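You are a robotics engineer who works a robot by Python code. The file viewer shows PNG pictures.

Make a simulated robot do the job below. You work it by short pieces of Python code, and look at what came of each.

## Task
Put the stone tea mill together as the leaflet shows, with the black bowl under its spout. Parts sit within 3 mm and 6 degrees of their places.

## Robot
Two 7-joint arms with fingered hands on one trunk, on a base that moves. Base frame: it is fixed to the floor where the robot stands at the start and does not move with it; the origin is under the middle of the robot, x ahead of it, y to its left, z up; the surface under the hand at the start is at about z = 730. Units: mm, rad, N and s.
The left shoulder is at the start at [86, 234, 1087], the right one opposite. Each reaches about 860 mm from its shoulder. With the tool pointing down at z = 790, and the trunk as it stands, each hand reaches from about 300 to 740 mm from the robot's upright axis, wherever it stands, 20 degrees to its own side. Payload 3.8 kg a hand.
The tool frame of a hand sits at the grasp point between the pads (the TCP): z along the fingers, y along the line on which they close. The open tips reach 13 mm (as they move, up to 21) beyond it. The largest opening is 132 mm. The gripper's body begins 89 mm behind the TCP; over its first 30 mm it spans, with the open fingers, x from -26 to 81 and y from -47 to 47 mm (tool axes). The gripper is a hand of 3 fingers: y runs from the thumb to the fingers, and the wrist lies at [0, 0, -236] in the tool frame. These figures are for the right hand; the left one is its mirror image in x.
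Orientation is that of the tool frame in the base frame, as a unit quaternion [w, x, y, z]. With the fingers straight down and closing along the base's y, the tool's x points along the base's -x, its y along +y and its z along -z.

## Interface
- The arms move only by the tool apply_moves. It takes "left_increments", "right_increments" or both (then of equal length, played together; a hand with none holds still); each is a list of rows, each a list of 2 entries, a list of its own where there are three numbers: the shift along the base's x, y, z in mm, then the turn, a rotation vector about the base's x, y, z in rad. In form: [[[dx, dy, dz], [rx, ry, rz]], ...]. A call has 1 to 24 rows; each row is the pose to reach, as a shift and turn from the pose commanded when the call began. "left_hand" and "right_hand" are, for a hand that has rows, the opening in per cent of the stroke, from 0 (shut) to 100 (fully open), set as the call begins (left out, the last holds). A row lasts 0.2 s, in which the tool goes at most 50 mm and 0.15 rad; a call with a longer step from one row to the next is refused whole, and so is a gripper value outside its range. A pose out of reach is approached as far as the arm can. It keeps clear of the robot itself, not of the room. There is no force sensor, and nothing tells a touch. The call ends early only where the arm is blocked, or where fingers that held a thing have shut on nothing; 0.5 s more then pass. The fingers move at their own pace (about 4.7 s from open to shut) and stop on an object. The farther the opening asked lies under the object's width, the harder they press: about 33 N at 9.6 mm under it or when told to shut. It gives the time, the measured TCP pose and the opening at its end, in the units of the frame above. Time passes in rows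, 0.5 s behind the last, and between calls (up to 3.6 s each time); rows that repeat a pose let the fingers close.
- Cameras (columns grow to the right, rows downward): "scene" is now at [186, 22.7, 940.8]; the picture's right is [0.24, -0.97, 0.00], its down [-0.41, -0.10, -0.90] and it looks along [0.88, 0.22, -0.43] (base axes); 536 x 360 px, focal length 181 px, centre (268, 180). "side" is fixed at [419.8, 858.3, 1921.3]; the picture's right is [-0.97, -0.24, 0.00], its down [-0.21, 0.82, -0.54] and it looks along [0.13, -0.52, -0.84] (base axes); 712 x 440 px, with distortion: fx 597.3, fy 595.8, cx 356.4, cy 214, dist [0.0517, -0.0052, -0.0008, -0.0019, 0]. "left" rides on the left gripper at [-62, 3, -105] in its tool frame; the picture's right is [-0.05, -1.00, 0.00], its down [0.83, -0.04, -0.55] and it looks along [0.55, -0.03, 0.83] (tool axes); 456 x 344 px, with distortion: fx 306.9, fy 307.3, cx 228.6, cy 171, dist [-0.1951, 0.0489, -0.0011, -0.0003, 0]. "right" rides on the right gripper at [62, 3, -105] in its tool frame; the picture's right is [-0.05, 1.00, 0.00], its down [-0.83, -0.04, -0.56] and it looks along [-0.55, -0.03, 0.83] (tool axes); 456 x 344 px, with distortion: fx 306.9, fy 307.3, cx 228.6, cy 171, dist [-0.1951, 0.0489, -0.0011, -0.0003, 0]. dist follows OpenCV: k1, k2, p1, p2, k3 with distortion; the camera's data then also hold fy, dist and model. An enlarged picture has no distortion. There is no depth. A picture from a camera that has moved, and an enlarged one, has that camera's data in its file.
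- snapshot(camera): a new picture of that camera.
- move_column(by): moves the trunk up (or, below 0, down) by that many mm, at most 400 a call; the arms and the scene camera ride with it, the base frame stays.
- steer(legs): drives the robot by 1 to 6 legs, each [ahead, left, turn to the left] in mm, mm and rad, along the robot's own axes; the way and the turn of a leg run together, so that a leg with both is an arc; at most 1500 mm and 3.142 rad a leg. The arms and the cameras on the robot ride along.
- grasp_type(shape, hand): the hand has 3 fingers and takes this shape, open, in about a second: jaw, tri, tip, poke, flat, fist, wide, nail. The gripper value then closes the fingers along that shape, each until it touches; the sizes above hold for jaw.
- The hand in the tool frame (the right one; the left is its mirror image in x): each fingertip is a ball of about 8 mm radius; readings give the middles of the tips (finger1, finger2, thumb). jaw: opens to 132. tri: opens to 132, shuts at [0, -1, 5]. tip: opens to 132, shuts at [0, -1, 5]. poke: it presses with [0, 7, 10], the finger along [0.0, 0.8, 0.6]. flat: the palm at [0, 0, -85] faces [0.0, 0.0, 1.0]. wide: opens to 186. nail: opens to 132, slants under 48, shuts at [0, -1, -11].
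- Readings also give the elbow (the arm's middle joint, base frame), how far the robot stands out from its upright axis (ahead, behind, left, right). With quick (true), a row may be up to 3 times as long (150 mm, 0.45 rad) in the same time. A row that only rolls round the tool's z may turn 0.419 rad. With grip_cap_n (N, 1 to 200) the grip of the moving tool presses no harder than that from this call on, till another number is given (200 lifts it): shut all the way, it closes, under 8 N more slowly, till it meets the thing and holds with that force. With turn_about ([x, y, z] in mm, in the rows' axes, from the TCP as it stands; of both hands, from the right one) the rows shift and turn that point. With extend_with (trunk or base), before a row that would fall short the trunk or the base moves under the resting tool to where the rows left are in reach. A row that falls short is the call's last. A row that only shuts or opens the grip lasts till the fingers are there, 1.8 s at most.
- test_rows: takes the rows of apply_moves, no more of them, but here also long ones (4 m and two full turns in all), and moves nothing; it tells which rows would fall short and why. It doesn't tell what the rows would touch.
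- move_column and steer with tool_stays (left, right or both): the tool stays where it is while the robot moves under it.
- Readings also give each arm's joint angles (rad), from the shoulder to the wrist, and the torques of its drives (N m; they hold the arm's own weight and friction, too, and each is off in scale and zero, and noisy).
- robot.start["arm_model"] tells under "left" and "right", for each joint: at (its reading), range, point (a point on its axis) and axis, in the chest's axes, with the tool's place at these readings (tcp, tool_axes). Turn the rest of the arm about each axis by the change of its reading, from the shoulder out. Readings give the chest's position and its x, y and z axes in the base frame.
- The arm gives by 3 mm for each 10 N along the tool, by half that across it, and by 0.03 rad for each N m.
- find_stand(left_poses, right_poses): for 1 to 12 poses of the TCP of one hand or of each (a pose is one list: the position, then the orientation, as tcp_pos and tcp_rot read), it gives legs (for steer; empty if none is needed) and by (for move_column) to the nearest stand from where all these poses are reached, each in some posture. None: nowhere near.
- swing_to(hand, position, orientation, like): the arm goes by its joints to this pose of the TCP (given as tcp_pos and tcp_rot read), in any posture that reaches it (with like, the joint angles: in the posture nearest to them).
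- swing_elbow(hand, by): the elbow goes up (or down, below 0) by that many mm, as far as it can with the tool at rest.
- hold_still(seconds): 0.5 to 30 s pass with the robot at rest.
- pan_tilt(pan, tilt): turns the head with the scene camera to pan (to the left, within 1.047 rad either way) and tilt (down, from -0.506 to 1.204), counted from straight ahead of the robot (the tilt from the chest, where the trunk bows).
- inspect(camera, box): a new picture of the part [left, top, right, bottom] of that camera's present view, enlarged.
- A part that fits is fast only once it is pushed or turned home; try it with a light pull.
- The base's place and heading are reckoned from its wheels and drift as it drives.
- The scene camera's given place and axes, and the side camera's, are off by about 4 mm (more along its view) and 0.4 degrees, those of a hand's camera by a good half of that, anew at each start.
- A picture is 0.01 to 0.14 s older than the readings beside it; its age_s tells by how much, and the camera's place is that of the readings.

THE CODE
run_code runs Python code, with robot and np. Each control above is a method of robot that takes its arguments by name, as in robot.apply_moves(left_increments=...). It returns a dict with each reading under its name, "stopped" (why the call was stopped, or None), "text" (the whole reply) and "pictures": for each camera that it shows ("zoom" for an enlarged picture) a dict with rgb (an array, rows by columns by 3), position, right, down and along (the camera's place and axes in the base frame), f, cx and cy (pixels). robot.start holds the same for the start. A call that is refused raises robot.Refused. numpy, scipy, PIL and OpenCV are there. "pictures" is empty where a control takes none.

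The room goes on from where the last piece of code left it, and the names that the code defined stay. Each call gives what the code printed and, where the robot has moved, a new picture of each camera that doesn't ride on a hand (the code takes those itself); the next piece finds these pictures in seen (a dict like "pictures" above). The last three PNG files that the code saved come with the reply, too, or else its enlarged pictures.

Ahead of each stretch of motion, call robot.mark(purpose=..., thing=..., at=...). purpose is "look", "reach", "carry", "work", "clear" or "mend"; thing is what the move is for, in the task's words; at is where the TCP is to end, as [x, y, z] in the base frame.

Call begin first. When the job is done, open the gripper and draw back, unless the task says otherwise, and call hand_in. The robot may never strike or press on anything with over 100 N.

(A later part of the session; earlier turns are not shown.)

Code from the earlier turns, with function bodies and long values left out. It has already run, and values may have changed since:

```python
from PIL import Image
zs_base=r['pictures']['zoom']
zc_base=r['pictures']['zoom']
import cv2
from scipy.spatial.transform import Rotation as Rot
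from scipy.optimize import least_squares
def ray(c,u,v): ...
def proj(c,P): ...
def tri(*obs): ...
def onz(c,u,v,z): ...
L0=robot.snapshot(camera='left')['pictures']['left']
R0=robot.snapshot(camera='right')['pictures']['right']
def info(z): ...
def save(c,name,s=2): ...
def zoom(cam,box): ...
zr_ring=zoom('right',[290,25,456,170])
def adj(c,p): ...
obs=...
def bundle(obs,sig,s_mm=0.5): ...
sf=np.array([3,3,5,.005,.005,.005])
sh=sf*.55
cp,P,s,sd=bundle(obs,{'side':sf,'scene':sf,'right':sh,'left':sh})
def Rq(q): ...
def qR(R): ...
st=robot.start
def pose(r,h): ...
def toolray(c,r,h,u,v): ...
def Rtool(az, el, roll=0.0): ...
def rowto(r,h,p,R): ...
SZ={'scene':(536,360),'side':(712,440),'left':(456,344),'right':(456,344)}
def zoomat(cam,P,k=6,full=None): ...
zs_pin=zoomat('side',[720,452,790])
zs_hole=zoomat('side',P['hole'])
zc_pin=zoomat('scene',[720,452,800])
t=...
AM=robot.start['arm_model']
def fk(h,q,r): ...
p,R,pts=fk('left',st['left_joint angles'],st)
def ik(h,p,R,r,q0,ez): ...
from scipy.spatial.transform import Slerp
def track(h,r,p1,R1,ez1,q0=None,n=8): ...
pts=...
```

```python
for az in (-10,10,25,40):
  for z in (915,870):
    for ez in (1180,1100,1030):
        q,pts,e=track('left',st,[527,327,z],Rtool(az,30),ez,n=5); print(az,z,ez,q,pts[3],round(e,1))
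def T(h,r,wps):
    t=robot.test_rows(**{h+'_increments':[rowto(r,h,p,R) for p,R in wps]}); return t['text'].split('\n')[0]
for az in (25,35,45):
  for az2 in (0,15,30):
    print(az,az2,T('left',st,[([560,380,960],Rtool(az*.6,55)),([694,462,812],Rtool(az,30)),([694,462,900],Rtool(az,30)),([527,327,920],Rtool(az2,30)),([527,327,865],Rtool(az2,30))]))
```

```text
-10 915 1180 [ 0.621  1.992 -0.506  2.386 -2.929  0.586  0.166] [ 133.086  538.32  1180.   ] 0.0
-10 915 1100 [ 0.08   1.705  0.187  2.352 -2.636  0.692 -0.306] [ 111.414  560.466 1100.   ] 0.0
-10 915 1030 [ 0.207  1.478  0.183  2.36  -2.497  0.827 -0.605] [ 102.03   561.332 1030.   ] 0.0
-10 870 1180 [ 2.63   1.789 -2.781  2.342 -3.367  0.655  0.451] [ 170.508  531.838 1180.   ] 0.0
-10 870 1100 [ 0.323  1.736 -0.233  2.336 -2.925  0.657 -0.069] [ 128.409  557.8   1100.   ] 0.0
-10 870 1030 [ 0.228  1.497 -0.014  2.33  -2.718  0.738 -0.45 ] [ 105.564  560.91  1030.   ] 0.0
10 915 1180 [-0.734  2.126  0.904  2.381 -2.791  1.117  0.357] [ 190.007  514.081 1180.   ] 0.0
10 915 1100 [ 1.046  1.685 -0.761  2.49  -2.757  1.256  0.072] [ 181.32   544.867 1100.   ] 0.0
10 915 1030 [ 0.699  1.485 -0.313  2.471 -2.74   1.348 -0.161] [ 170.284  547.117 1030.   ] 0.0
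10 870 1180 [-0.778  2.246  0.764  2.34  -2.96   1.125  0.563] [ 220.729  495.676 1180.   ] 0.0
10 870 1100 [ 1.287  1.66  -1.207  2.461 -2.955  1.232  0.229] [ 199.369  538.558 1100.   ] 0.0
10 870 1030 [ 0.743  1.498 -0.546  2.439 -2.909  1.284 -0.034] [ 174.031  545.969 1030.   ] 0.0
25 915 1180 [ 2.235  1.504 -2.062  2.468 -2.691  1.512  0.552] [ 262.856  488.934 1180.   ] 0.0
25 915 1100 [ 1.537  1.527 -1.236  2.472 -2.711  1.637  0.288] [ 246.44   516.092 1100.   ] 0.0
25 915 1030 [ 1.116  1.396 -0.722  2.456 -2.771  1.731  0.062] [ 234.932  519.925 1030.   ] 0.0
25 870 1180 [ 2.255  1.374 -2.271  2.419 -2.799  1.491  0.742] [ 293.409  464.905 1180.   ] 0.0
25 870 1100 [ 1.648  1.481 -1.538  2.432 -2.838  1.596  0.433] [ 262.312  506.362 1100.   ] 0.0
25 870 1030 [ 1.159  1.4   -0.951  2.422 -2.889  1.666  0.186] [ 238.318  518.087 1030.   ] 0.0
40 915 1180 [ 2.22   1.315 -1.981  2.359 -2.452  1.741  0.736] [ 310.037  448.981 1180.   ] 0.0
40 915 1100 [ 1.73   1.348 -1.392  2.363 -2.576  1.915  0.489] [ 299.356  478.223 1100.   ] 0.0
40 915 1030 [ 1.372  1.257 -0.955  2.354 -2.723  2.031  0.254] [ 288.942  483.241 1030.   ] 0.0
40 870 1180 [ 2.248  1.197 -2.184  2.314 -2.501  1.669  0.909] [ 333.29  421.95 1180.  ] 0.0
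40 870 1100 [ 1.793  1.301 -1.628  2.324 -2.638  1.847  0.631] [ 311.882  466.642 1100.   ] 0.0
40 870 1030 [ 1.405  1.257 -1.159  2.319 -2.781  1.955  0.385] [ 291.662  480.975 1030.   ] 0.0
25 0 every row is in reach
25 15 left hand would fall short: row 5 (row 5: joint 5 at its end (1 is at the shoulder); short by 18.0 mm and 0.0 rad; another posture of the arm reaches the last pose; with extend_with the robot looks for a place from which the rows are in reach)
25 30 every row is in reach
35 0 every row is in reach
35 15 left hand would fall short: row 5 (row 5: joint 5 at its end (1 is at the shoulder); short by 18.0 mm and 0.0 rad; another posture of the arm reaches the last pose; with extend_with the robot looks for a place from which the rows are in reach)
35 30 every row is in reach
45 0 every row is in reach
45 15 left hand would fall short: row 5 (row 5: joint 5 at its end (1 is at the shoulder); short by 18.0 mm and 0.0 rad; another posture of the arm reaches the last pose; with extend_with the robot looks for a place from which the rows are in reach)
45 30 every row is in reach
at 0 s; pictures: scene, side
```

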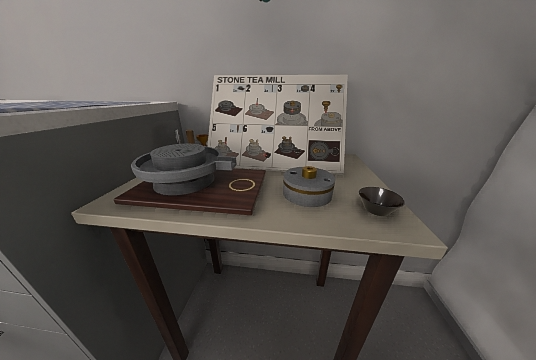

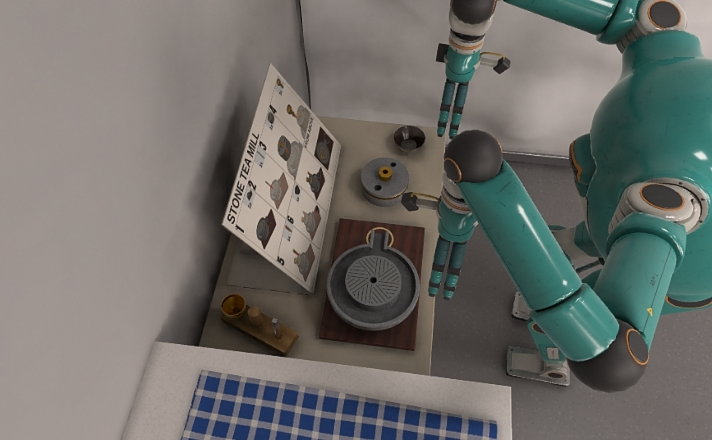

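```python
from scipy.interpolate import PchipInterpolator
CMD={h:[pose(st,h)[0],Rtool(0,90)] for h in ('left','right')}
last=st; LOG=[]
def path(h,wps,v=38.,w=0.12,ramp=2.0,n=None,blend=0):
    ps=np.array([CMD[h][0]]+[np.array(p,float) for p,_ in wps]); Rs=Rot.from_matrix([CMD[h][1]]+[R for _,R in wps])
    seg=[max(np.linalg.norm(ps[i+1]-ps[i])/v,(Rs[i+1]*Rs[i].inv()).magnitude()/w,1e-3) for i in range(len(ps)-1)]
    s=np.r_[0,np.cumsum(seg)]; L=s[-1]
    n=n or max(1,int(np.ceil(L+min(ramp,L))))
    t=np.linspace(0,1,1001); a=min(0.5,ramp/n); vel=np.minimum(1,np.minimum(t,1-t)/a); u=np.cumsum(vel);u=u/u[-1]
    ss=np.interp(np.arange(1,n+1)/n,t,u)*L; sl=Slerp(s,Rs); out=[]
    for x in ss:
        b=min(blend,x,L-x); xs=np.clip(x+np.linspace(-b,b,11),0,L)
        out.append((np.array([np.interp(xs,s,ps[:,k]).mean() for k in range(3)]),sl(xs).mean().as_matrix()))
    return out
def rows(h,poses):
    p0,R0_=CMD[h]
    return [[[float(x) for x in p-p0],[float(x) for x in Rot.from_matrix(R@R0_.T).as_rotvec()]] for p,R in poses]
def report(r,h):
    p,R=pose(r,h)
    print(h,'t',r['time_s'],'stopped',r['stopped'],'tcp',p,'err',p-CMD[h][0],'rot err',Rot.from_matrix(R@CMD[h][1].T).as_rotvec(),'w',r[h+'_gripper_width'])
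    print('  q',r[h+'_joint angles'],'elbow',r[h+'_elbow'],'tau',r[h+'_joint torques'],'tips',r[h+'_fingertips'],'chest',r['chest position'],'base',r['robot x, y, heading'])
def play(paths,opens={},**kw):
    global last
    a={h+'_increments':rows(h,ps) for h,ps in paths.items()}
    for h,o in opens.items():
        if o is not None: a[h+'_hand']=float(o)/132*100
    r=robot.apply_moves(**a,**kw); last=r
    for h,ps in paths.items():
        CMD[h]=[ps[-1][0].copy(),ps[-1][1].copy()]; report(r,h); LOG.append((h,CMD[h][0].copy(),CMD[h][1].copy(),{k:v for k,v in r.items() if k!='pictures'}))
    if r['stopped'] or 'short' in r['text']: print(r['text'])
    return r
def go(h,wps,open=None,v=38.,w=0.12,blend=0,n=None,hold=0,**kw):
    ps=path(h,wps,v,w,n=n,blend=blend); return play({h:ps+[ps[-1]]*hold},{h:open},**kw)
def test(h,wps,**kw):
    return robot.test_rows(**{h+'_increments':rows(h,[(np.array(p,float),R) for p,R in wps])})['text'].split('\n')[0]
robot.mark(purpose='reach',thing='pin (axle) of the tea mill',at=[694,463,812])
r=go('left',[([615,408,885],Rtool(33,35))],open=32,v=30,w=0.09)
print(r['text']); print(r['pictures'].keys())
L1=robot.snapshot(camera='left')['pictures']['left']; r1=r; save(L1,'L1.png')
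```

```text
left t 3.5 stopped None tcp [615.1 406.9 884.8] err [ 0.1 -1.1 -0.2] rot err [-0.004 -0.004 -0.   ] w 32.0
  q [1.504, 1.496, -1.208, 2.033, -2.606, 1.367, 0.157] elbow [252.3, 512.2, 1089.3] tau [11.19, 5.69, 9.03, 0.07, -0.9, 0.11, -0.02] tips [[-12.4, 23.5, 5.3], [11.7, 24.3, 5.3], [-0.4, -25.3, 4.1]] chest [39.9, 0.2, 1079.2] base [-0.0, -1.7, 0.001]
time_s: 3.5
left_tcp_pos: [615.1, 406.9, 884.8]
left_tcp_rot: [0.444, -0.253, 0.85, 0.129]
left_gripper_width: 32.0
left_shape: jaw
left_fingertips: [[-12.4, 23.5, 5.3], [11.7, 24.3, 5.3], [-0.4, -25.3, 4.1]]
left_joint angles: [1.504, 1.496, -1.208, 2.033, -2.606, 1.367, 0.157]
left_joint torques: [11.19, 5.69, 9.03, 0.07, -0.9, 0.11, -0.02]
left_elbow: [252.3, 512.2, 1089.3]
right_tcp_pos: [439.2, 22.4, 1054.2]
right_tcp_rot: [-0.001, 0.001, 1.0, 0.0]
right_gripper_width: 131.6
right_shape: jaw
right_fingertips: [[11.8, 73.6, 4.7], [-12.7, 73.7, 5.3], [0.3, -74.9, 3.6]]
right_joint angles: [2.155, 0.586, -0.892, 1.574, 1.766, -2.011, -0.026]
right_joint torques: [14.18, 4.44, 6.33, -1.24, -0.11, 0.04, -0.03]
right_elbow: [403.2, -244.0, 1155.0]
left joints allow a turn about the tool's z of: [3.316, -3.316]
trunk travel left (down, up): [-380.0, 101.0]
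robot x, y, heading: [-0.0, -1.7, 0.001]
stands out: [646.0, 280.0, 587.0, 314.0]
chest position: [39.9, 0.2, 1079.2]
chest axes: [[0.8966, 0.0, -0.4427], [0.0, 1.0, 0.0], [0.4427, 0.0, 0.8966]]
head pan, tilt: [0.246, 0.44]
dict_keys([])
at 4 s; pictures: scene, side, L1.png
```

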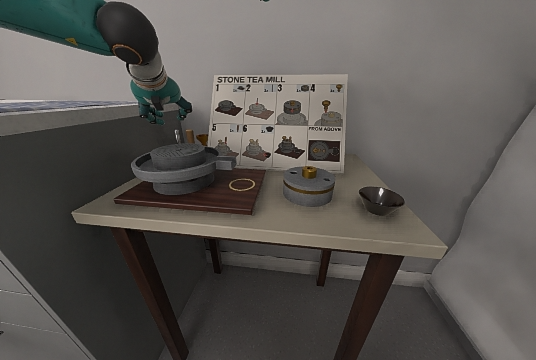

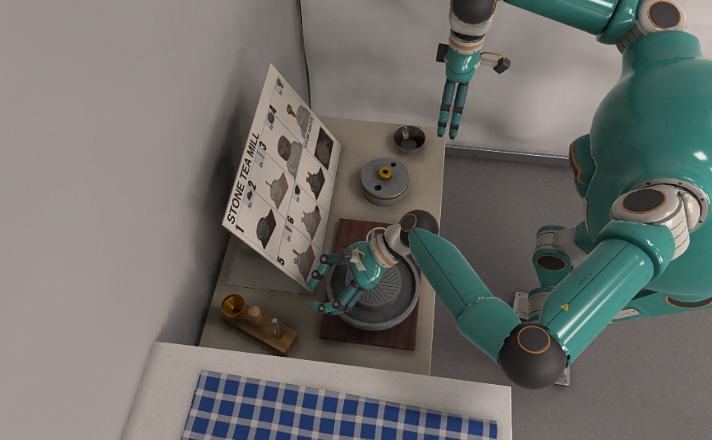

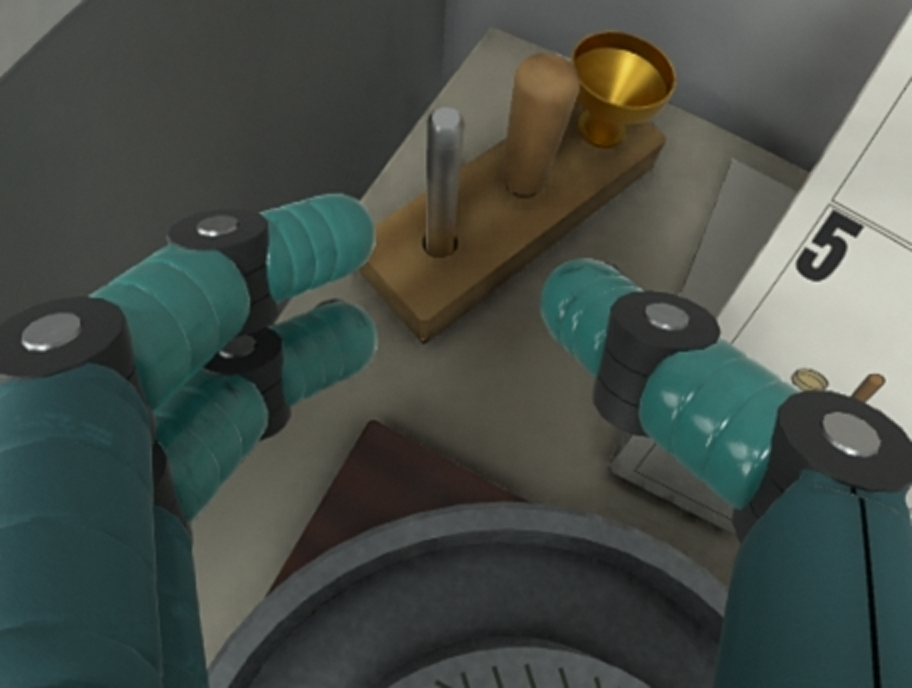

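```python
zl_pin=zoom('left',[160,45,285,139]); zl_fun=zoom('left',[235,8,365,106]); zc_hand=zoom('scene',[50,0,270,148])
for (u,v,x) in [(333,158,-9.5),(426,217,-11),(108,113,-21),(25,166,-23)]:
    o,d=toolray(L1,r1,'left',u,v); print(o+d*(x-o[0])/d[0])
print(o,info(zc_hand))
```

```text
[ -9.5   -34.041 -16.582]
[-11.    -52.319 -48.7  ]
[-21.     43.441 -12.839]
[-23.     52.221 -49.316]
[ -61.772    5.431 -105.989] {'position': array([185.9,  22.7, 940.2]), 'right': array([ 0.244, -0.97 ,  0.   ]), 'down': array([-0.413, -0.104, -0.905]), 'along': array([ 0.877,  0.22 , -0.426]), 'f': 440.5, 'cx': 530.7, 'cy': 437.8, 'age_s': 0.025}
at 4 s; pictures: 053_zoom.png, 054_zoom.png, 055_zoom.png
```

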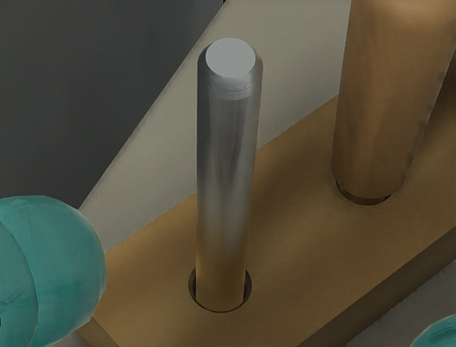

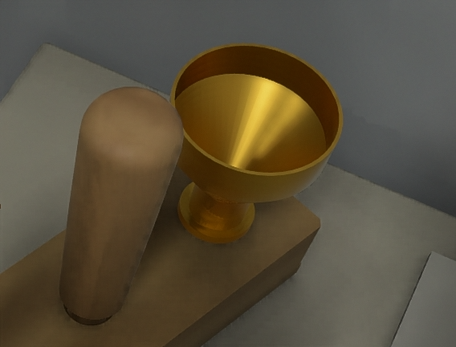

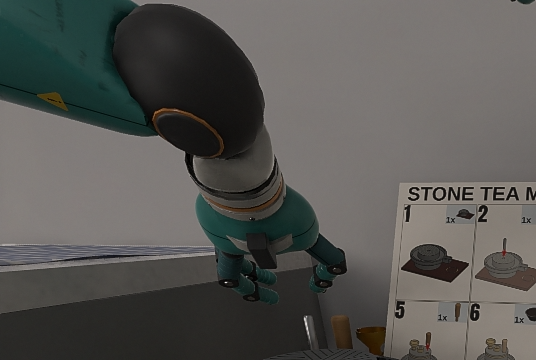

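```python
s_=robot.snapshot(camera='left'); print(s_['text']); print(info(s_['pictures']['left'])); print(info(L1)); print(info(zl_pin))
for c,r_,h in ((L0,st,'left'),(L1,r1,'left'),(R0,st,'right'),(robot.snapshot(camera='right')['pictures']['right'],r1,'right')):
    p,R=pose(r_,h); print(h,R.T@(c['position']-p),R.T@c['right'],R.T@c['down'],R.T@c['along'])
    pf,Rf,_=fk(h,r_[h+'_joint angles'],r_); print('   fk',pf-p,Rot.from_matrix(Rf@R.T).as_rotvec(),Rf.T@(c['position']-pf))
obs['pin']=[('side',zs_pin,414,215.5),('scene',zc_pin,207,131.5),('left',zl_pin,230.5,57.5)]
obs['pinhole']=[('side',zs_pin,441,307.5),('left',zl_pin,220,286)]
obs['hole']=[('side',zs_hole,354.5,218.5),('scene',zc_pin,219,252.5),('right',zr_ring,434,207)]
obs['rackc']=[('side',zs_pin,552,290),('left',L1,212,162)]
obs['foot']=[('side',zs_pin,127,2),('left',zl_fun,431,252)]
obs['bc4']=[('side',zs_pin,681,319),('left',L1,186,210)]
cp,P,s,sd=bundle(obs,{'side':sf,'scene':sf,'right':sh,'left':sh})
print(cp); print(np.sqrt(np.mean(s.fun**2)))
for n in P: print(n,P[n],sd[n])
```

```text
taken
{'position': array([568.6, 383.9, 996.1]), 'right': array([ 0.567, -0.823,  0.05 ]), 'down': array([-0.757, -0.543, -0.363]), 'along': array([ 0.326,  0.168, -0.93 ]), 'f': 306.9, 'cx': 228.6, 'cy': 171.0, 'fy': 307.3, 'dist': array([-0.195,  0.049, -0.001, -0.   ,  0.   ]), 'model': 'radial', 'age_s': 0.03}
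{'position': array([568.6, 383.9, 996.1]), 'right': array([ 0.567, -0.823,  0.05 ]), 'down': array([-0.757, -0.543, -0.363]), 'along': array([ 0.326,  0.168, -0.93 ]), 'f': 306.9, 'cx': 228.6, 'cy': 171.0, 'fy': 307.3, 'dist': array([-0.195,  0.049, -0.001, -0.   ,  0.   ]), 'model': 'radial', 'age_s': 0.03}
{'position': array([568.6, 383.9, 996.1]), 'right': array([ 0.567, -0.823,  0.05 ]), 'down': array([-0.757, -0.543, -0.363]), 'along': array([ 0.326,  0.168, -0.93 ]), 'f': 1070.8, 'cx': 250.3, 'cy': 458.3, 'age_s': 0.03}
left [ -61.305    2.468 -104.805] [-0.052 -0.999 -0.   ] [ 0.83  -0.043 -0.556] [ 0.555 -0.029  0.831]
   fk [-0.186 -0.921 -1.247] [ 0.003  0.    -0.   ] [ -61.485    3.687 -106.052]
left [ -61.772    5.431 -105.989] [-0.052 -0.999 -0.003] [ 0.831 -0.042 -0.555] [ 0.554 -0.031  0.832]
   fk [-0.928  0.859 -0.299] [ 0.    -0.001 -0.002] [ -62.272    4.121 -105.846]
right [  63.418    3.973 -104.773] [-0.052  0.999 -0.002] [-0.829 -0.045 -0.558] [-0.557 -0.028  0.83 ]
   fk [ 0.059 -0.384 -0.844] [ 0.    -0.002 -0.001] [  63.31     4.333 -105.729]
right [  63.418    3.973 -104.773] [-0.052  0.999 -0.002] [-0.829 -0.044 -0.558] [-0.557 -0.028  0.83 ]
   fk [-0.039  0.419  0.074] [ 0.    -0.002 -0.   ] [  63.201    3.56  -104.802]
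{'side': array([ 1.289, -1.058,  1.702,  0.   , -0.004,  0.003]), 'scene': array([-4.252, -1.138, -5.896, -0.007,  0.001, -0.005]), 'right': array([-0.51 ,  0.784,  0.305, -0.001,  0.   ,  0.001]), 'left': array([ 1.287, -0.37 ,  7.22 , -0.001,  0.   ,  0.   ])}
0.6389463733433948
hole [522.721 323.494 825.548] [1.286 1.238 1.717]
pin [687.501 458.8   835.904] [1.527 1.449 1.826]
handle [735.145 445.873 828.048] [1.664 1.486 1.956]
hub [563.692  26.652 794.861] [1.568 1.415 2.129]
big [572.872  62.608 776.4  ] [1.558 1.361 2.141]
small [552.773 -12.992 775.616] [1.605 1.526 2.268]
ring [539.618 179.846 746.948] [1.473 1.293 2.133]
bc1 [447.055 123.462 744.249] [1.43  1.317 2.166]
bc2 [644.198 147.618 744.589] [1.68  1.358 2.249]
bc3 [414.128 413.852 745.235] [1.299 1.714 1.978]
tcR [ 449.614 -193.5    733.59 ] [1.832 2.629 3.335]
tcL [371.521 472.717 729.492] [1.396 2.273 2.213]
pinhole [687.787 458.885 755.127] [1.574 1.487 2.212]
rackc [653.536 442.751 752.681] [1.561 1.507 2.673]
foot [840.816 367.523 733.7  ] [2.141 1.491 2.502]
bc4 [609.634 438.008 741.32 ] [1.469 1.494 2.803]
at 4 s; pictures: none, as the robot has not moved
```

```python
zl_tips=zoom('left',[140,75,320,211])
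def nomcam(h):
    sx=-1 if h=='left' else 1
    al=np.array([-sx*0.5555,-0.029,0.831]); al/=np.linalg.norm(al); ri=np.array([-0.052,sx*0.9986,0]); ri-=al*(ri@al); ri/=np.linalg.norm(ri)
    return np.array([sx*62.,3.3,-105.]),ri,np.cross(al,ri),al
def intool(c,h):
    c2=dict(c); c2['position'],c2['right'],c2['down'],c2['along']=nomcam(h); return c2
def placed(c,h,p,R):
    c2=dict(c); o,a,b,d=nomcam(h); c2['position'],c2['right'],c2['down'],c2['along']=p+R@o,R@a,R@b,R@d; return c2
def circ(C,r,n=(0,0,1),N=72,a=None):
    n=np.array(n,float);n/=np.linalg.norm(n); e1=np.cross([0,1,0],n);e1/=np.linalg.norm(e1);e2=np.cross(n,e1)
    t=np.linspace(0,2*np.pi,N,endpoint=False) if a is None else np.array(a)
    return np.array(C)+r*(np.outer(np.cos(t),e1)+np.outer(np.sin(t),e2))
def sph(c,C,r,N=60):
    d=np.array(C)-c['position'];D=np.linalg.norm(d);return circ(c['position']+d*(1-r*r/D/D),r*np.sqrt(1-r*r/D/D),d,N)
def overlay(c,sets,name,s=2,gain=1.):
    im=cv2.resize(np.ascontiguousarray(np.clip(c['rgb']*float(gain),0,255).astype(np.uint8)),None,fx=s,fy=s,interpolation=cv2.INTER_CUBIC)
    cols=[(255,0,0),(0,255,0),(255,255,0),(255,0,255),(0,200,255),(255,255,255)]
    for i,Pp in enumerate(sets):
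        for u,v in proj(c,Pp):
            if abs(u)<5000 and abs(v)<5000: cv2.circle(im,(int(round((u+.5)*s-.5)),int(round((v+.5)*s-.5))),1,cols[i%6],-1)
    Image.fromarray(im).save(name)
c=intool(zl_tips,'left'); overlay(c,[sph(c,t,8) for t in r1['left_fingertips']],'a.png')
c=intool(L0,'left'); overlay(c,[sph(c,t,8) for t in st['left_fingertips']],'b.png')
c=intool(R0,'right'); overlay(c,[sph(c,t,8) for t in st['right_fingertips']],'c.png')
```

```text
at 4 s; pictures: a.png, b.png, c.png
```

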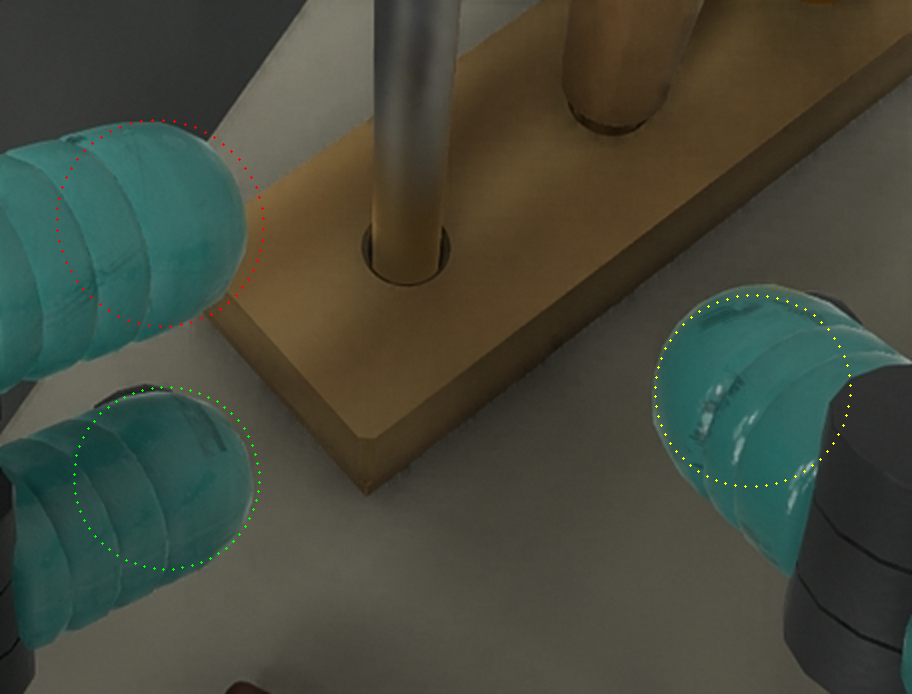

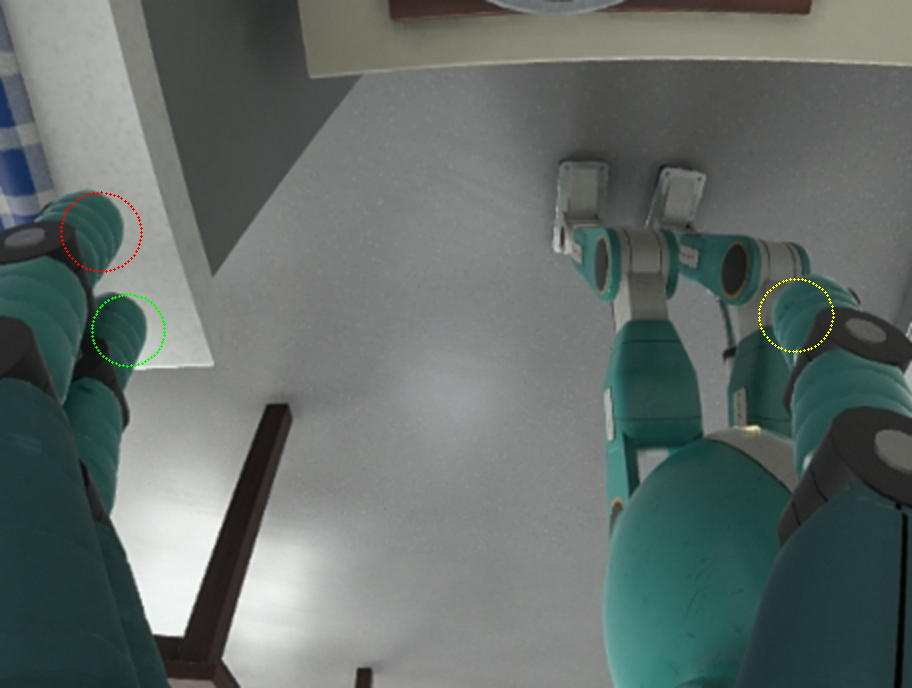

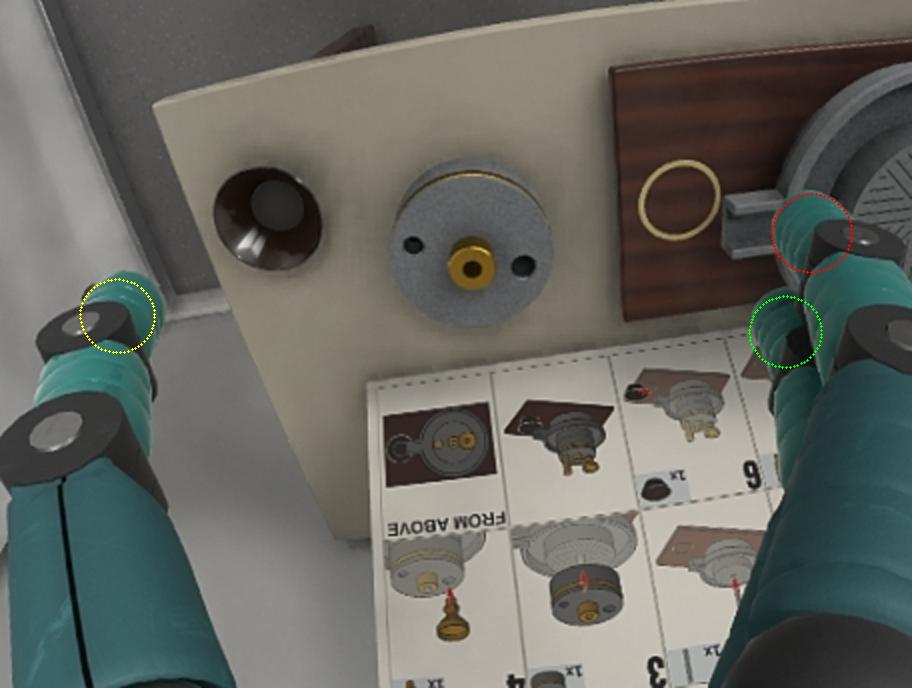

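```python
h2=lambda u,v:((u+.5)/2-.5,(v+.5)/2-.5)
known=[]
for c,h,tips,uv in ((L0,'left',[[-12,73.9,4.8],[12,73.9,4.8],[0,-74.9,4.1]],[(82,230),(110,329),(812,314)]),(zl_tips,'left',[[-12,23.9,5],[12,23.9,5],[0,-25,4.1]],[(140,227),(160,482),(755,386)]),(R0,'right',[[12,73.8,4.9],[-12,73.8,4.9],[0,-74.9,4]],[(811,231),(788,324),(128,308)])):
    for t,(u,v) in zip(tips,uv): known.append((h,intool(c,h),np.array(t,float),*h2(u,v),0.5*c['f']/125))
def bundle(obs,sig,px=1.0):
    cams=list(sig); names=list(obs)
    key=lambda k,c:(k,)+tuple(np.round(c['position'],1))
    ids=sorted({key(k,c) for n in names for k,c,_,_ in obs[n] if k!='side'}); nc=6*len(cams); ni=6*len(ids)
    P0=[tri(*[(c,u,v) for _,c,u,v in obs[n]])[0] for n in names]
    sp=np.array([.7,.7,.7,.0015,.0015,.0015])
    def un(x): return {k:x[6*i:6*i+6] for i,k in enumerate(cams)},{k:x[nc+6*i:nc+6*i+6] for i,k in enumerate(ids)},x[nc+ni:].reshape(-1,3)
    def res(x):
        cp,pp,P=un(x); r=[]
        for n,p in zip(names,P):
            for k,c,u,v in obs[n]:
                r+=list((proj(adj(c,cp[k]+pp.get(key(k,c),0)),p)[0]-[u,v])/(px*(2.5 if n[:2] in('bc','ra','tc') else 1)))
        for k,c,t,u,v,s in known: r+=list((proj(adj(c,cp[k]),t)[0]-[u,v])/s)
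        for k in cams: r+=list(cp[k]/sig[k])
        for k in ids: r+=list(pp[k]/sp)
        return np.array(r)
    s=least_squares(res,np.r_[np.zeros(nc+ni),np.ravel(P0)],x_scale='jac')
    sd=np.sqrt(np.diag(np.linalg.inv(s.jac.T@s.jac))); cp,pp,P=un(s.x)
    return cp,dict(zip(names,P)),s,dict(zip(names,un(sd)[2])),pp
sf=np.array([3,3,7,.005,.005,.005]); sh=np.array([1.7,1.7,4,.003,.003,.003]); SIG={'side':sf,'scene':sf,'right':sh,'left':sh}
cp,P,s,sd,pp=bundle(obs,SIG)
print(cp); print(pp); print(np.sqrt(np.mean(s.fun**2)))
for n in P: print(n,P[n],sd[n])
G=Rtool(35,25)
for az2 in (-15,-5):
  print(test('left',[([665,443,826],G),([684,456,816],G),([684,456,930],G),([520,323,925],Rtool(az2,25)),([520,323,865],Rtool(az2,25))]))
c=adj(zc_hand,cp['scene']); p,R=pose(r1,'left')
overlay(c,[sph(c,p-236*R[:,2],45),circ(p-170*R[:,2],35,R[:,2]),np.array([p+R@[40,y,z] for y in (-8,8) for z in np.arange(-160,-115,5)])],'a.png')
```

```text
{'side': array([ 0.516, -0.626, -1.448,  0.001, -0.002,  0.001]), 'scene': array([-1.502, -0.879, -6.678, -0.004, -0.003, -0.006]), 'right': array([-1.053,  1.119, -1.869, -0.001, -0.001,  0.   ]), 'left': array([ 0.164, -0.257,  6.418, -0.001,  0.   ,  0.002])}
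{('left', np.float64(456.3), np.float64(373.9), np.float64(1193.2)): array([ 0.031,  0.085,  0.052, -0.   ,  0.   ,  0.   ]), ('left', np.float64(568.6), np.float64(383.9), np.float64(996.1)): array([ 0.063, -0.104,  0.027,  0.   ,  0.   , -0.   ]), ('right', np.float64(376.1), np.float64(26.5), np.float64(1159.1)): array([-0.012, -0.021,  0.132, -0.   , -0.   ,  0.001]), ('scene', np.float64(186.0), np.float64(22.7), np.float64(940.8)): array([-0.082, -0.048, -0.067, -0.   , -0.   , -0.001])}
0.47103362695747053
hole [521.764 323.038 826.387] [0.886 0.955 1.395]
pin [686.375 459.245 837.15 ] [1.248 1.092 1.526]
handle [734.029 446.439 829.437] [1.424 1.131 1.658]
hub [562.896  25.795 796.1  ] [1.206 0.959 1.836]
big [572.043  61.787 777.612] [1.193 0.916 1.824]
small [551.924 -13.872 776.996] [1.247 1.075 2.006]
ring [538.674 179.047 747.999] [1.093 0.936 1.792]
bc1 [446.027 122.296 745.434] [1.413 1.301 2.35 ]
bc2 [643.372 147.044 745.729] [1.915 1.438 2.577]
bc3 [413.698 414.31  745.134] [1.885 2.655 2.613]
tcR [ 448.75  -193.68   736.565] [1.962 3.672 4.807]
tcL [371.072 474.207 728.735] [2.111 3.879 3.432]
pinhole [686.52  459.336 756.814] [1.288 1.129 2.126]
rackc [652.152 443.257 754.656] [1.656 1.65  4.366]
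foot [839.724 368.015 734.688] [2.018 1.099 2.356]
bc4 [608.228 438.509 743.541] [1.471 1.672 4.594]
every row is in reach
every row is in reach
at 4 s; pictures: scene, side, a.png
```

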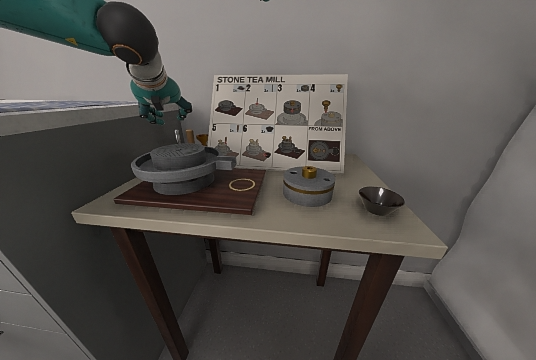

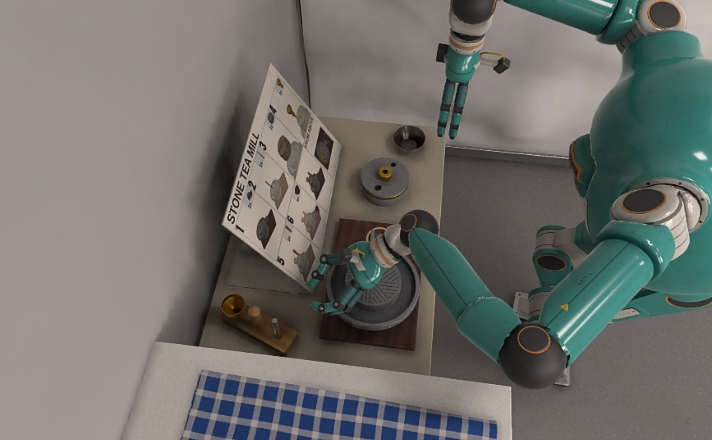

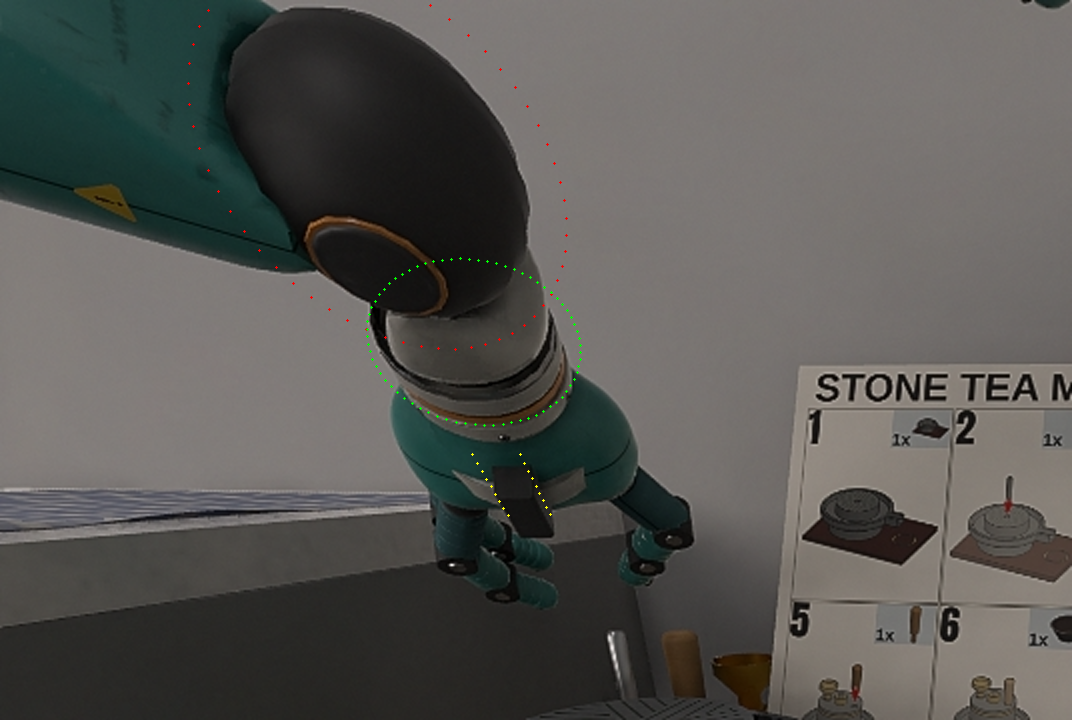

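```python
A=lambda c,k: adj(c,cp[k])
print('spout top',tri((A(zs_base,'side'),363,58),(A(zc_base,'scene'),406,139),(A(zr_ring,'right'),181,207)))
G=Rtool(35,24); MID=np.array([0,-0.5,4.6])
pg=np.array([686.4,459.3,817.])-G@MID
r=go('left',[(pg+[0.3,0.7,0.5],G)],v=22,w=0.06); r2=r
L2=robot.snapshot(camera='left')['pictures']['left']
zl2=zoom('left',[150,70,310,191]); zs2=zoomat('side',[686,459,815]); 
p,R=pose(r,'left'); pin=[circ([686.4,459.3,z],6) for z in (834,757)]+[circ([686.4,459.3,837],4.5)]
for nm,c in (('a.png',A(zl2,'left')),('b.png',A(zs2,'side'))): overlay(c,pin+[sph(c,p+R@t,8) for t in r['left_fingertips']],nm)
```

```text
spout top (array([521.537, 191.218, 808.96 ]), [1.14, 1.92, 2.28])
left t 5.5 stopped None tcp [681.4 457.8 819.8] err [-1.571 -0.199  0.429] rot err [-0.002 -0.002  0.001] w 32.0
  q [1.881, 1.278, -2.0, 1.656, -2.861, 1.129, 0.632] elbow [315.3, 461.9, 1109.3] tau [14.32, 3.33, 6.72, -1.15, -0.59, 0.33, 0.01] tips [[-12.4, 23.5, 5.3], [11.7, 24.3, 5.3], [-0.4, -25.3, 4.1]] chest [39.2, -0.1, 1080.4] base [-0.0, -1.7, 0.001]
at 6 s; pictures: scene, side, a.png, b.png
```

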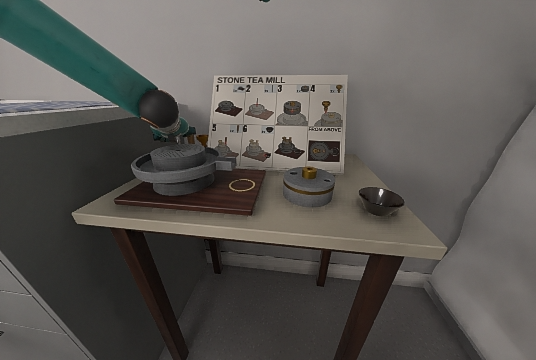

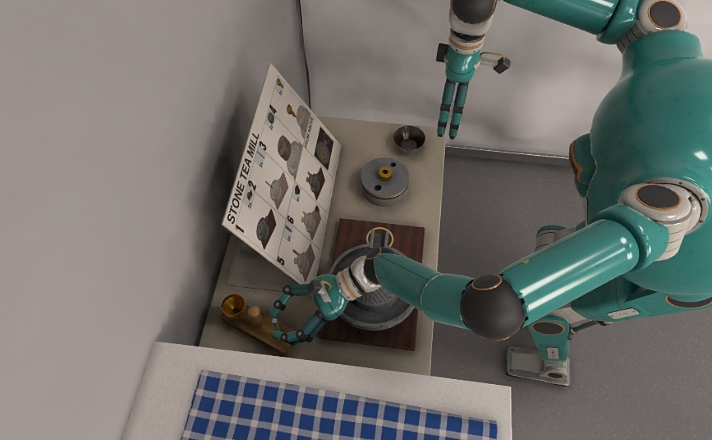

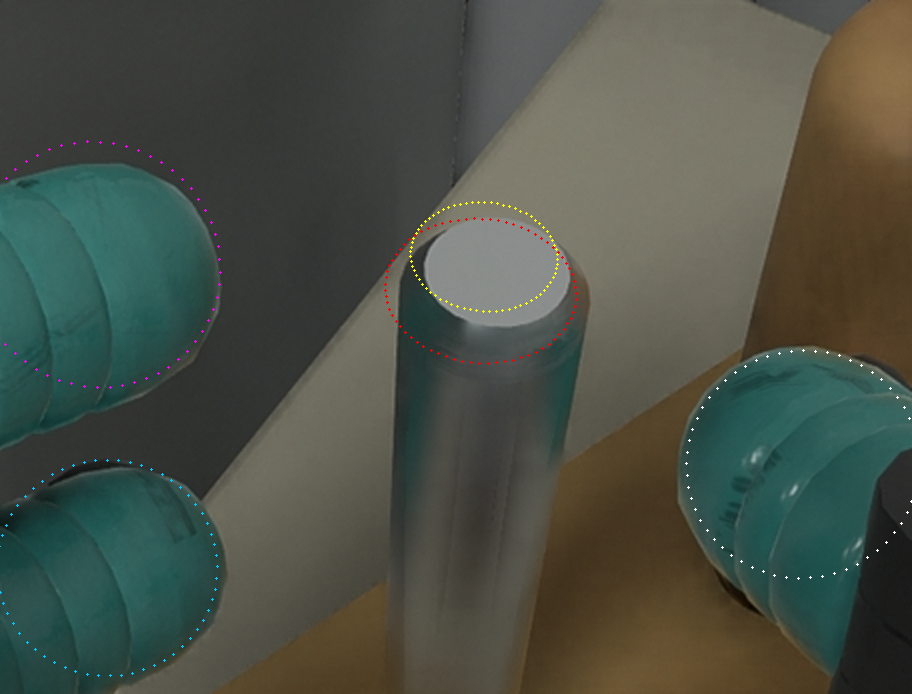

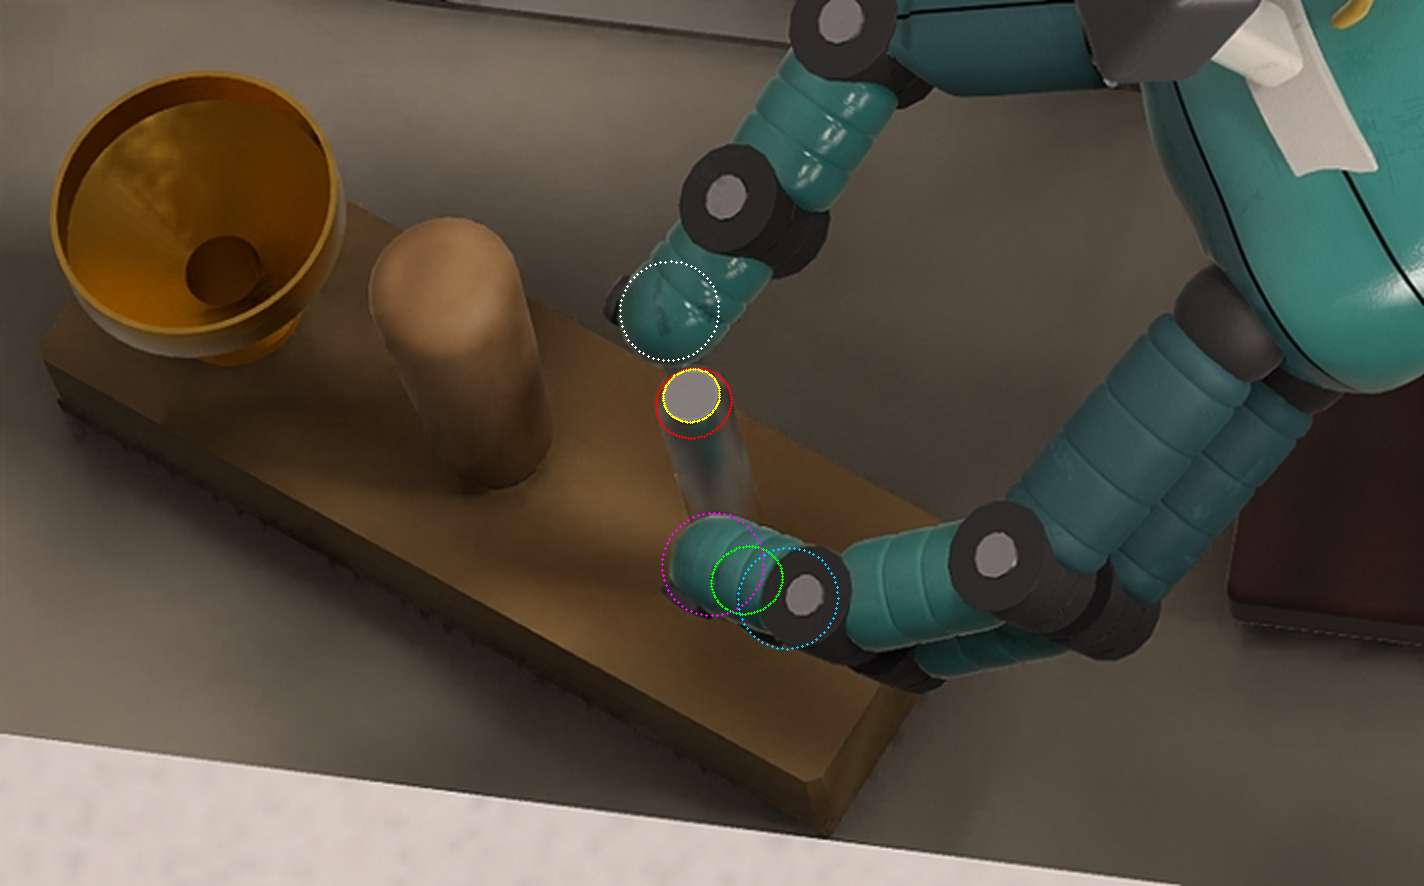

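```python
def best(r,h,c=None):
    # mean of TCP reading, camera place and arm model
    p,R=pose(r,h); pf,Rf,_=fk(h,r[h+'_joint angles'],r); ps=[p,pf]; Rs=[R,Rf]
    if c is not None:
        o,a,b,d=nomcam(h); Rc=np.stack([c['right'],c['down'],c['along']],1)@np.stack([a,b,d],1).T; Rs.append(Rc)
    Rm=Rot.from_matrix(Rs).mean().as_matrix()
    if c is not None: ps.append(c['position']-Rm@o)
    print('  est',*ps)
    return np.mean(ps,0),Rm
p,R=best(r2,'left',zl2)
c=A(placed(zl2,'left',p,R),'left'); top=onz(c,*h2(497,271),837.1); d=top-(p+R@MID); print(top,d)
d2=0.5*(d[:2]+(np.array([686.4,459.3])-(p+R@MID)[:2])); print(d2)
r=go('left',[(CMD['left'][0]+[d2[0],d2[1],0],G)],open=0,n=1,hold=6,grip_cap_n=20); r3=r
zl3=zoom('left',[150,70,310,191]); zs3=zoomat('side',[686,459,815]); L3=robot.snapshot(camera='left')['pictures']['left']
save(zl3,'a.png');save(zs3,'b.png',1);save(L3,'c.png')
```

```text
est [681.4 457.8 819.8] [682.11  457.883 819.739] [681.698 457.558 819.829]
[685.866 457.942 837.1  ] [ 0.397 -1.81  19.17 ]
[ 0.664 -1.131]
left t 7.3 stopped None tcp [683.1 456.8 820.2] err [-0.535 -0.069  0.829] rot err [-0.001 -0.001 -0.001] w 6.5
  q [1.881, 1.274, -1.997, 1.656, -2.854, 1.133, 0.625] elbow [316.4, 461.0, 1105.9] tau [14.61, 3.85, 7.35, -1.23, -0.82, 0.46, -0.05] tips [[-11.8, 11.7, 4.5], [12.4, 9.7, 4.9], [-0.4, -10.9, 4.1]] chest [39.3, -0.1, 1080.0] base [-0.0, -1.7, 0.001]
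at 7 s; pictures: scene, side, a.png, b.png, c.png
```

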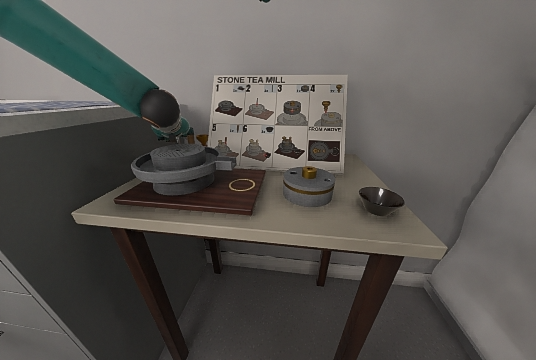

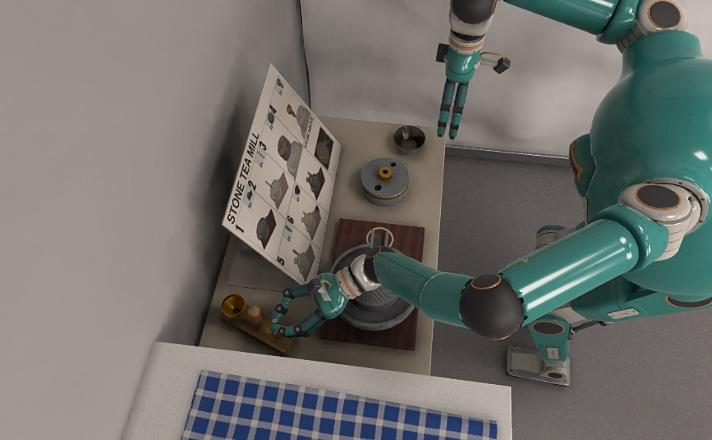

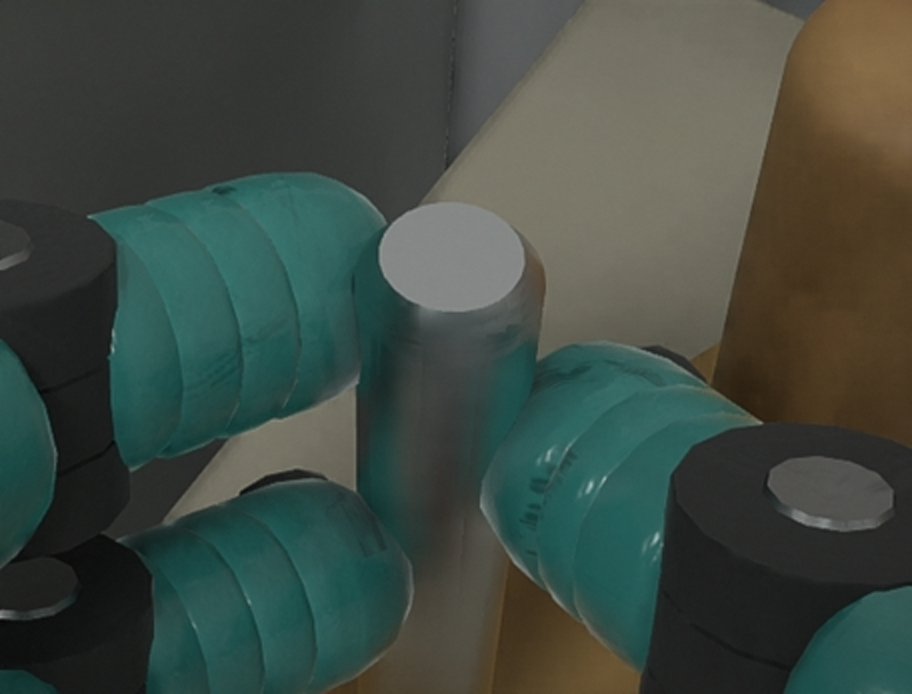

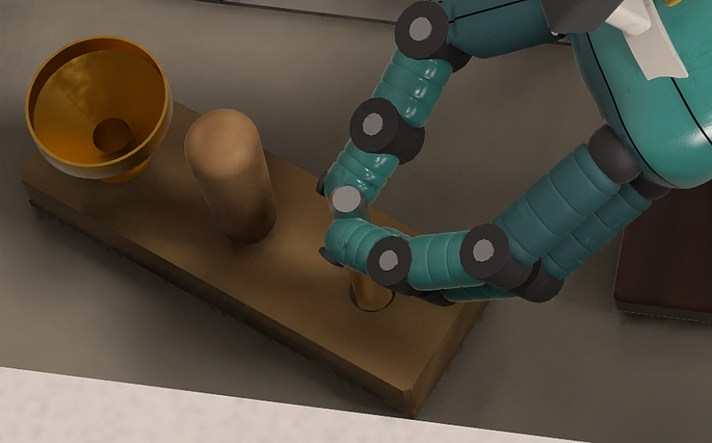

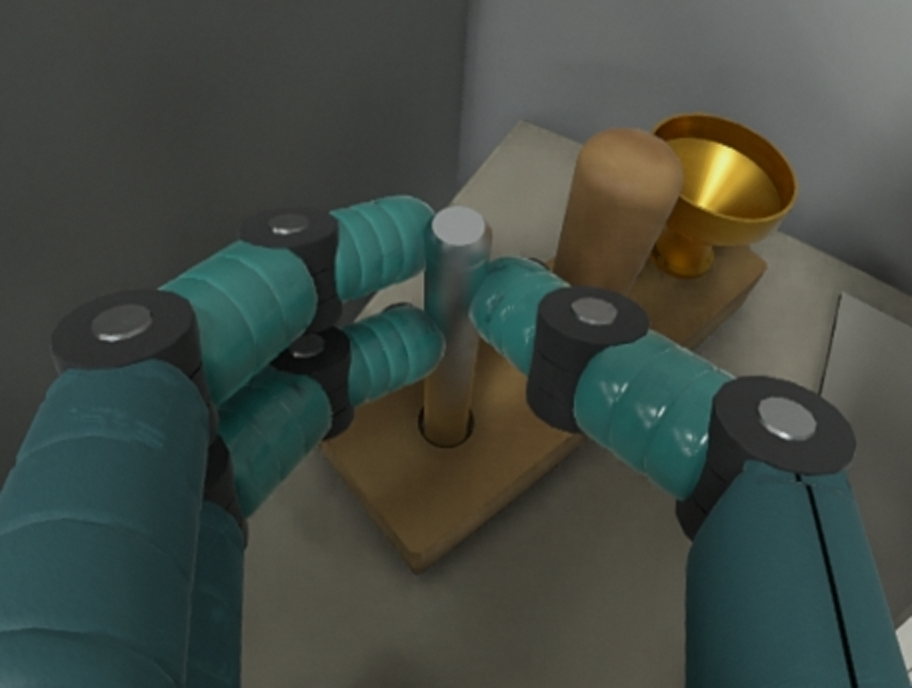

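```python
zl3b=zoom('left',[185,180,261,238]); save(zl3b,'a.png')
p,R=best(r3,'left',zl3)
c=A(placed(zl3,'left',p,R),'left'); print(onz(c,*h2(452,256),837.1), onz(A(zs3,'side'),345.5,199,837.1), onz(A(zs2,'side'),*h2(691.5,395.5),837.1))
zl3c=zoom('left',[150,70,310,191]); save(zl3c,'b.png')
print(np.abs(zl3c['rgb'].astype(int)-zl3['rgb']).mean())
```

```text
est [683.1 456.8 820.2] [682.135 455.842 818.479] [683.185 456.076 819.107]
[685.833 459.008 837.1  ] [686.166 459.838 837.1  ] [686.328 459.351 837.1  ]
4.706230935166928
at 7 s; pictures: a.png, b.png
```

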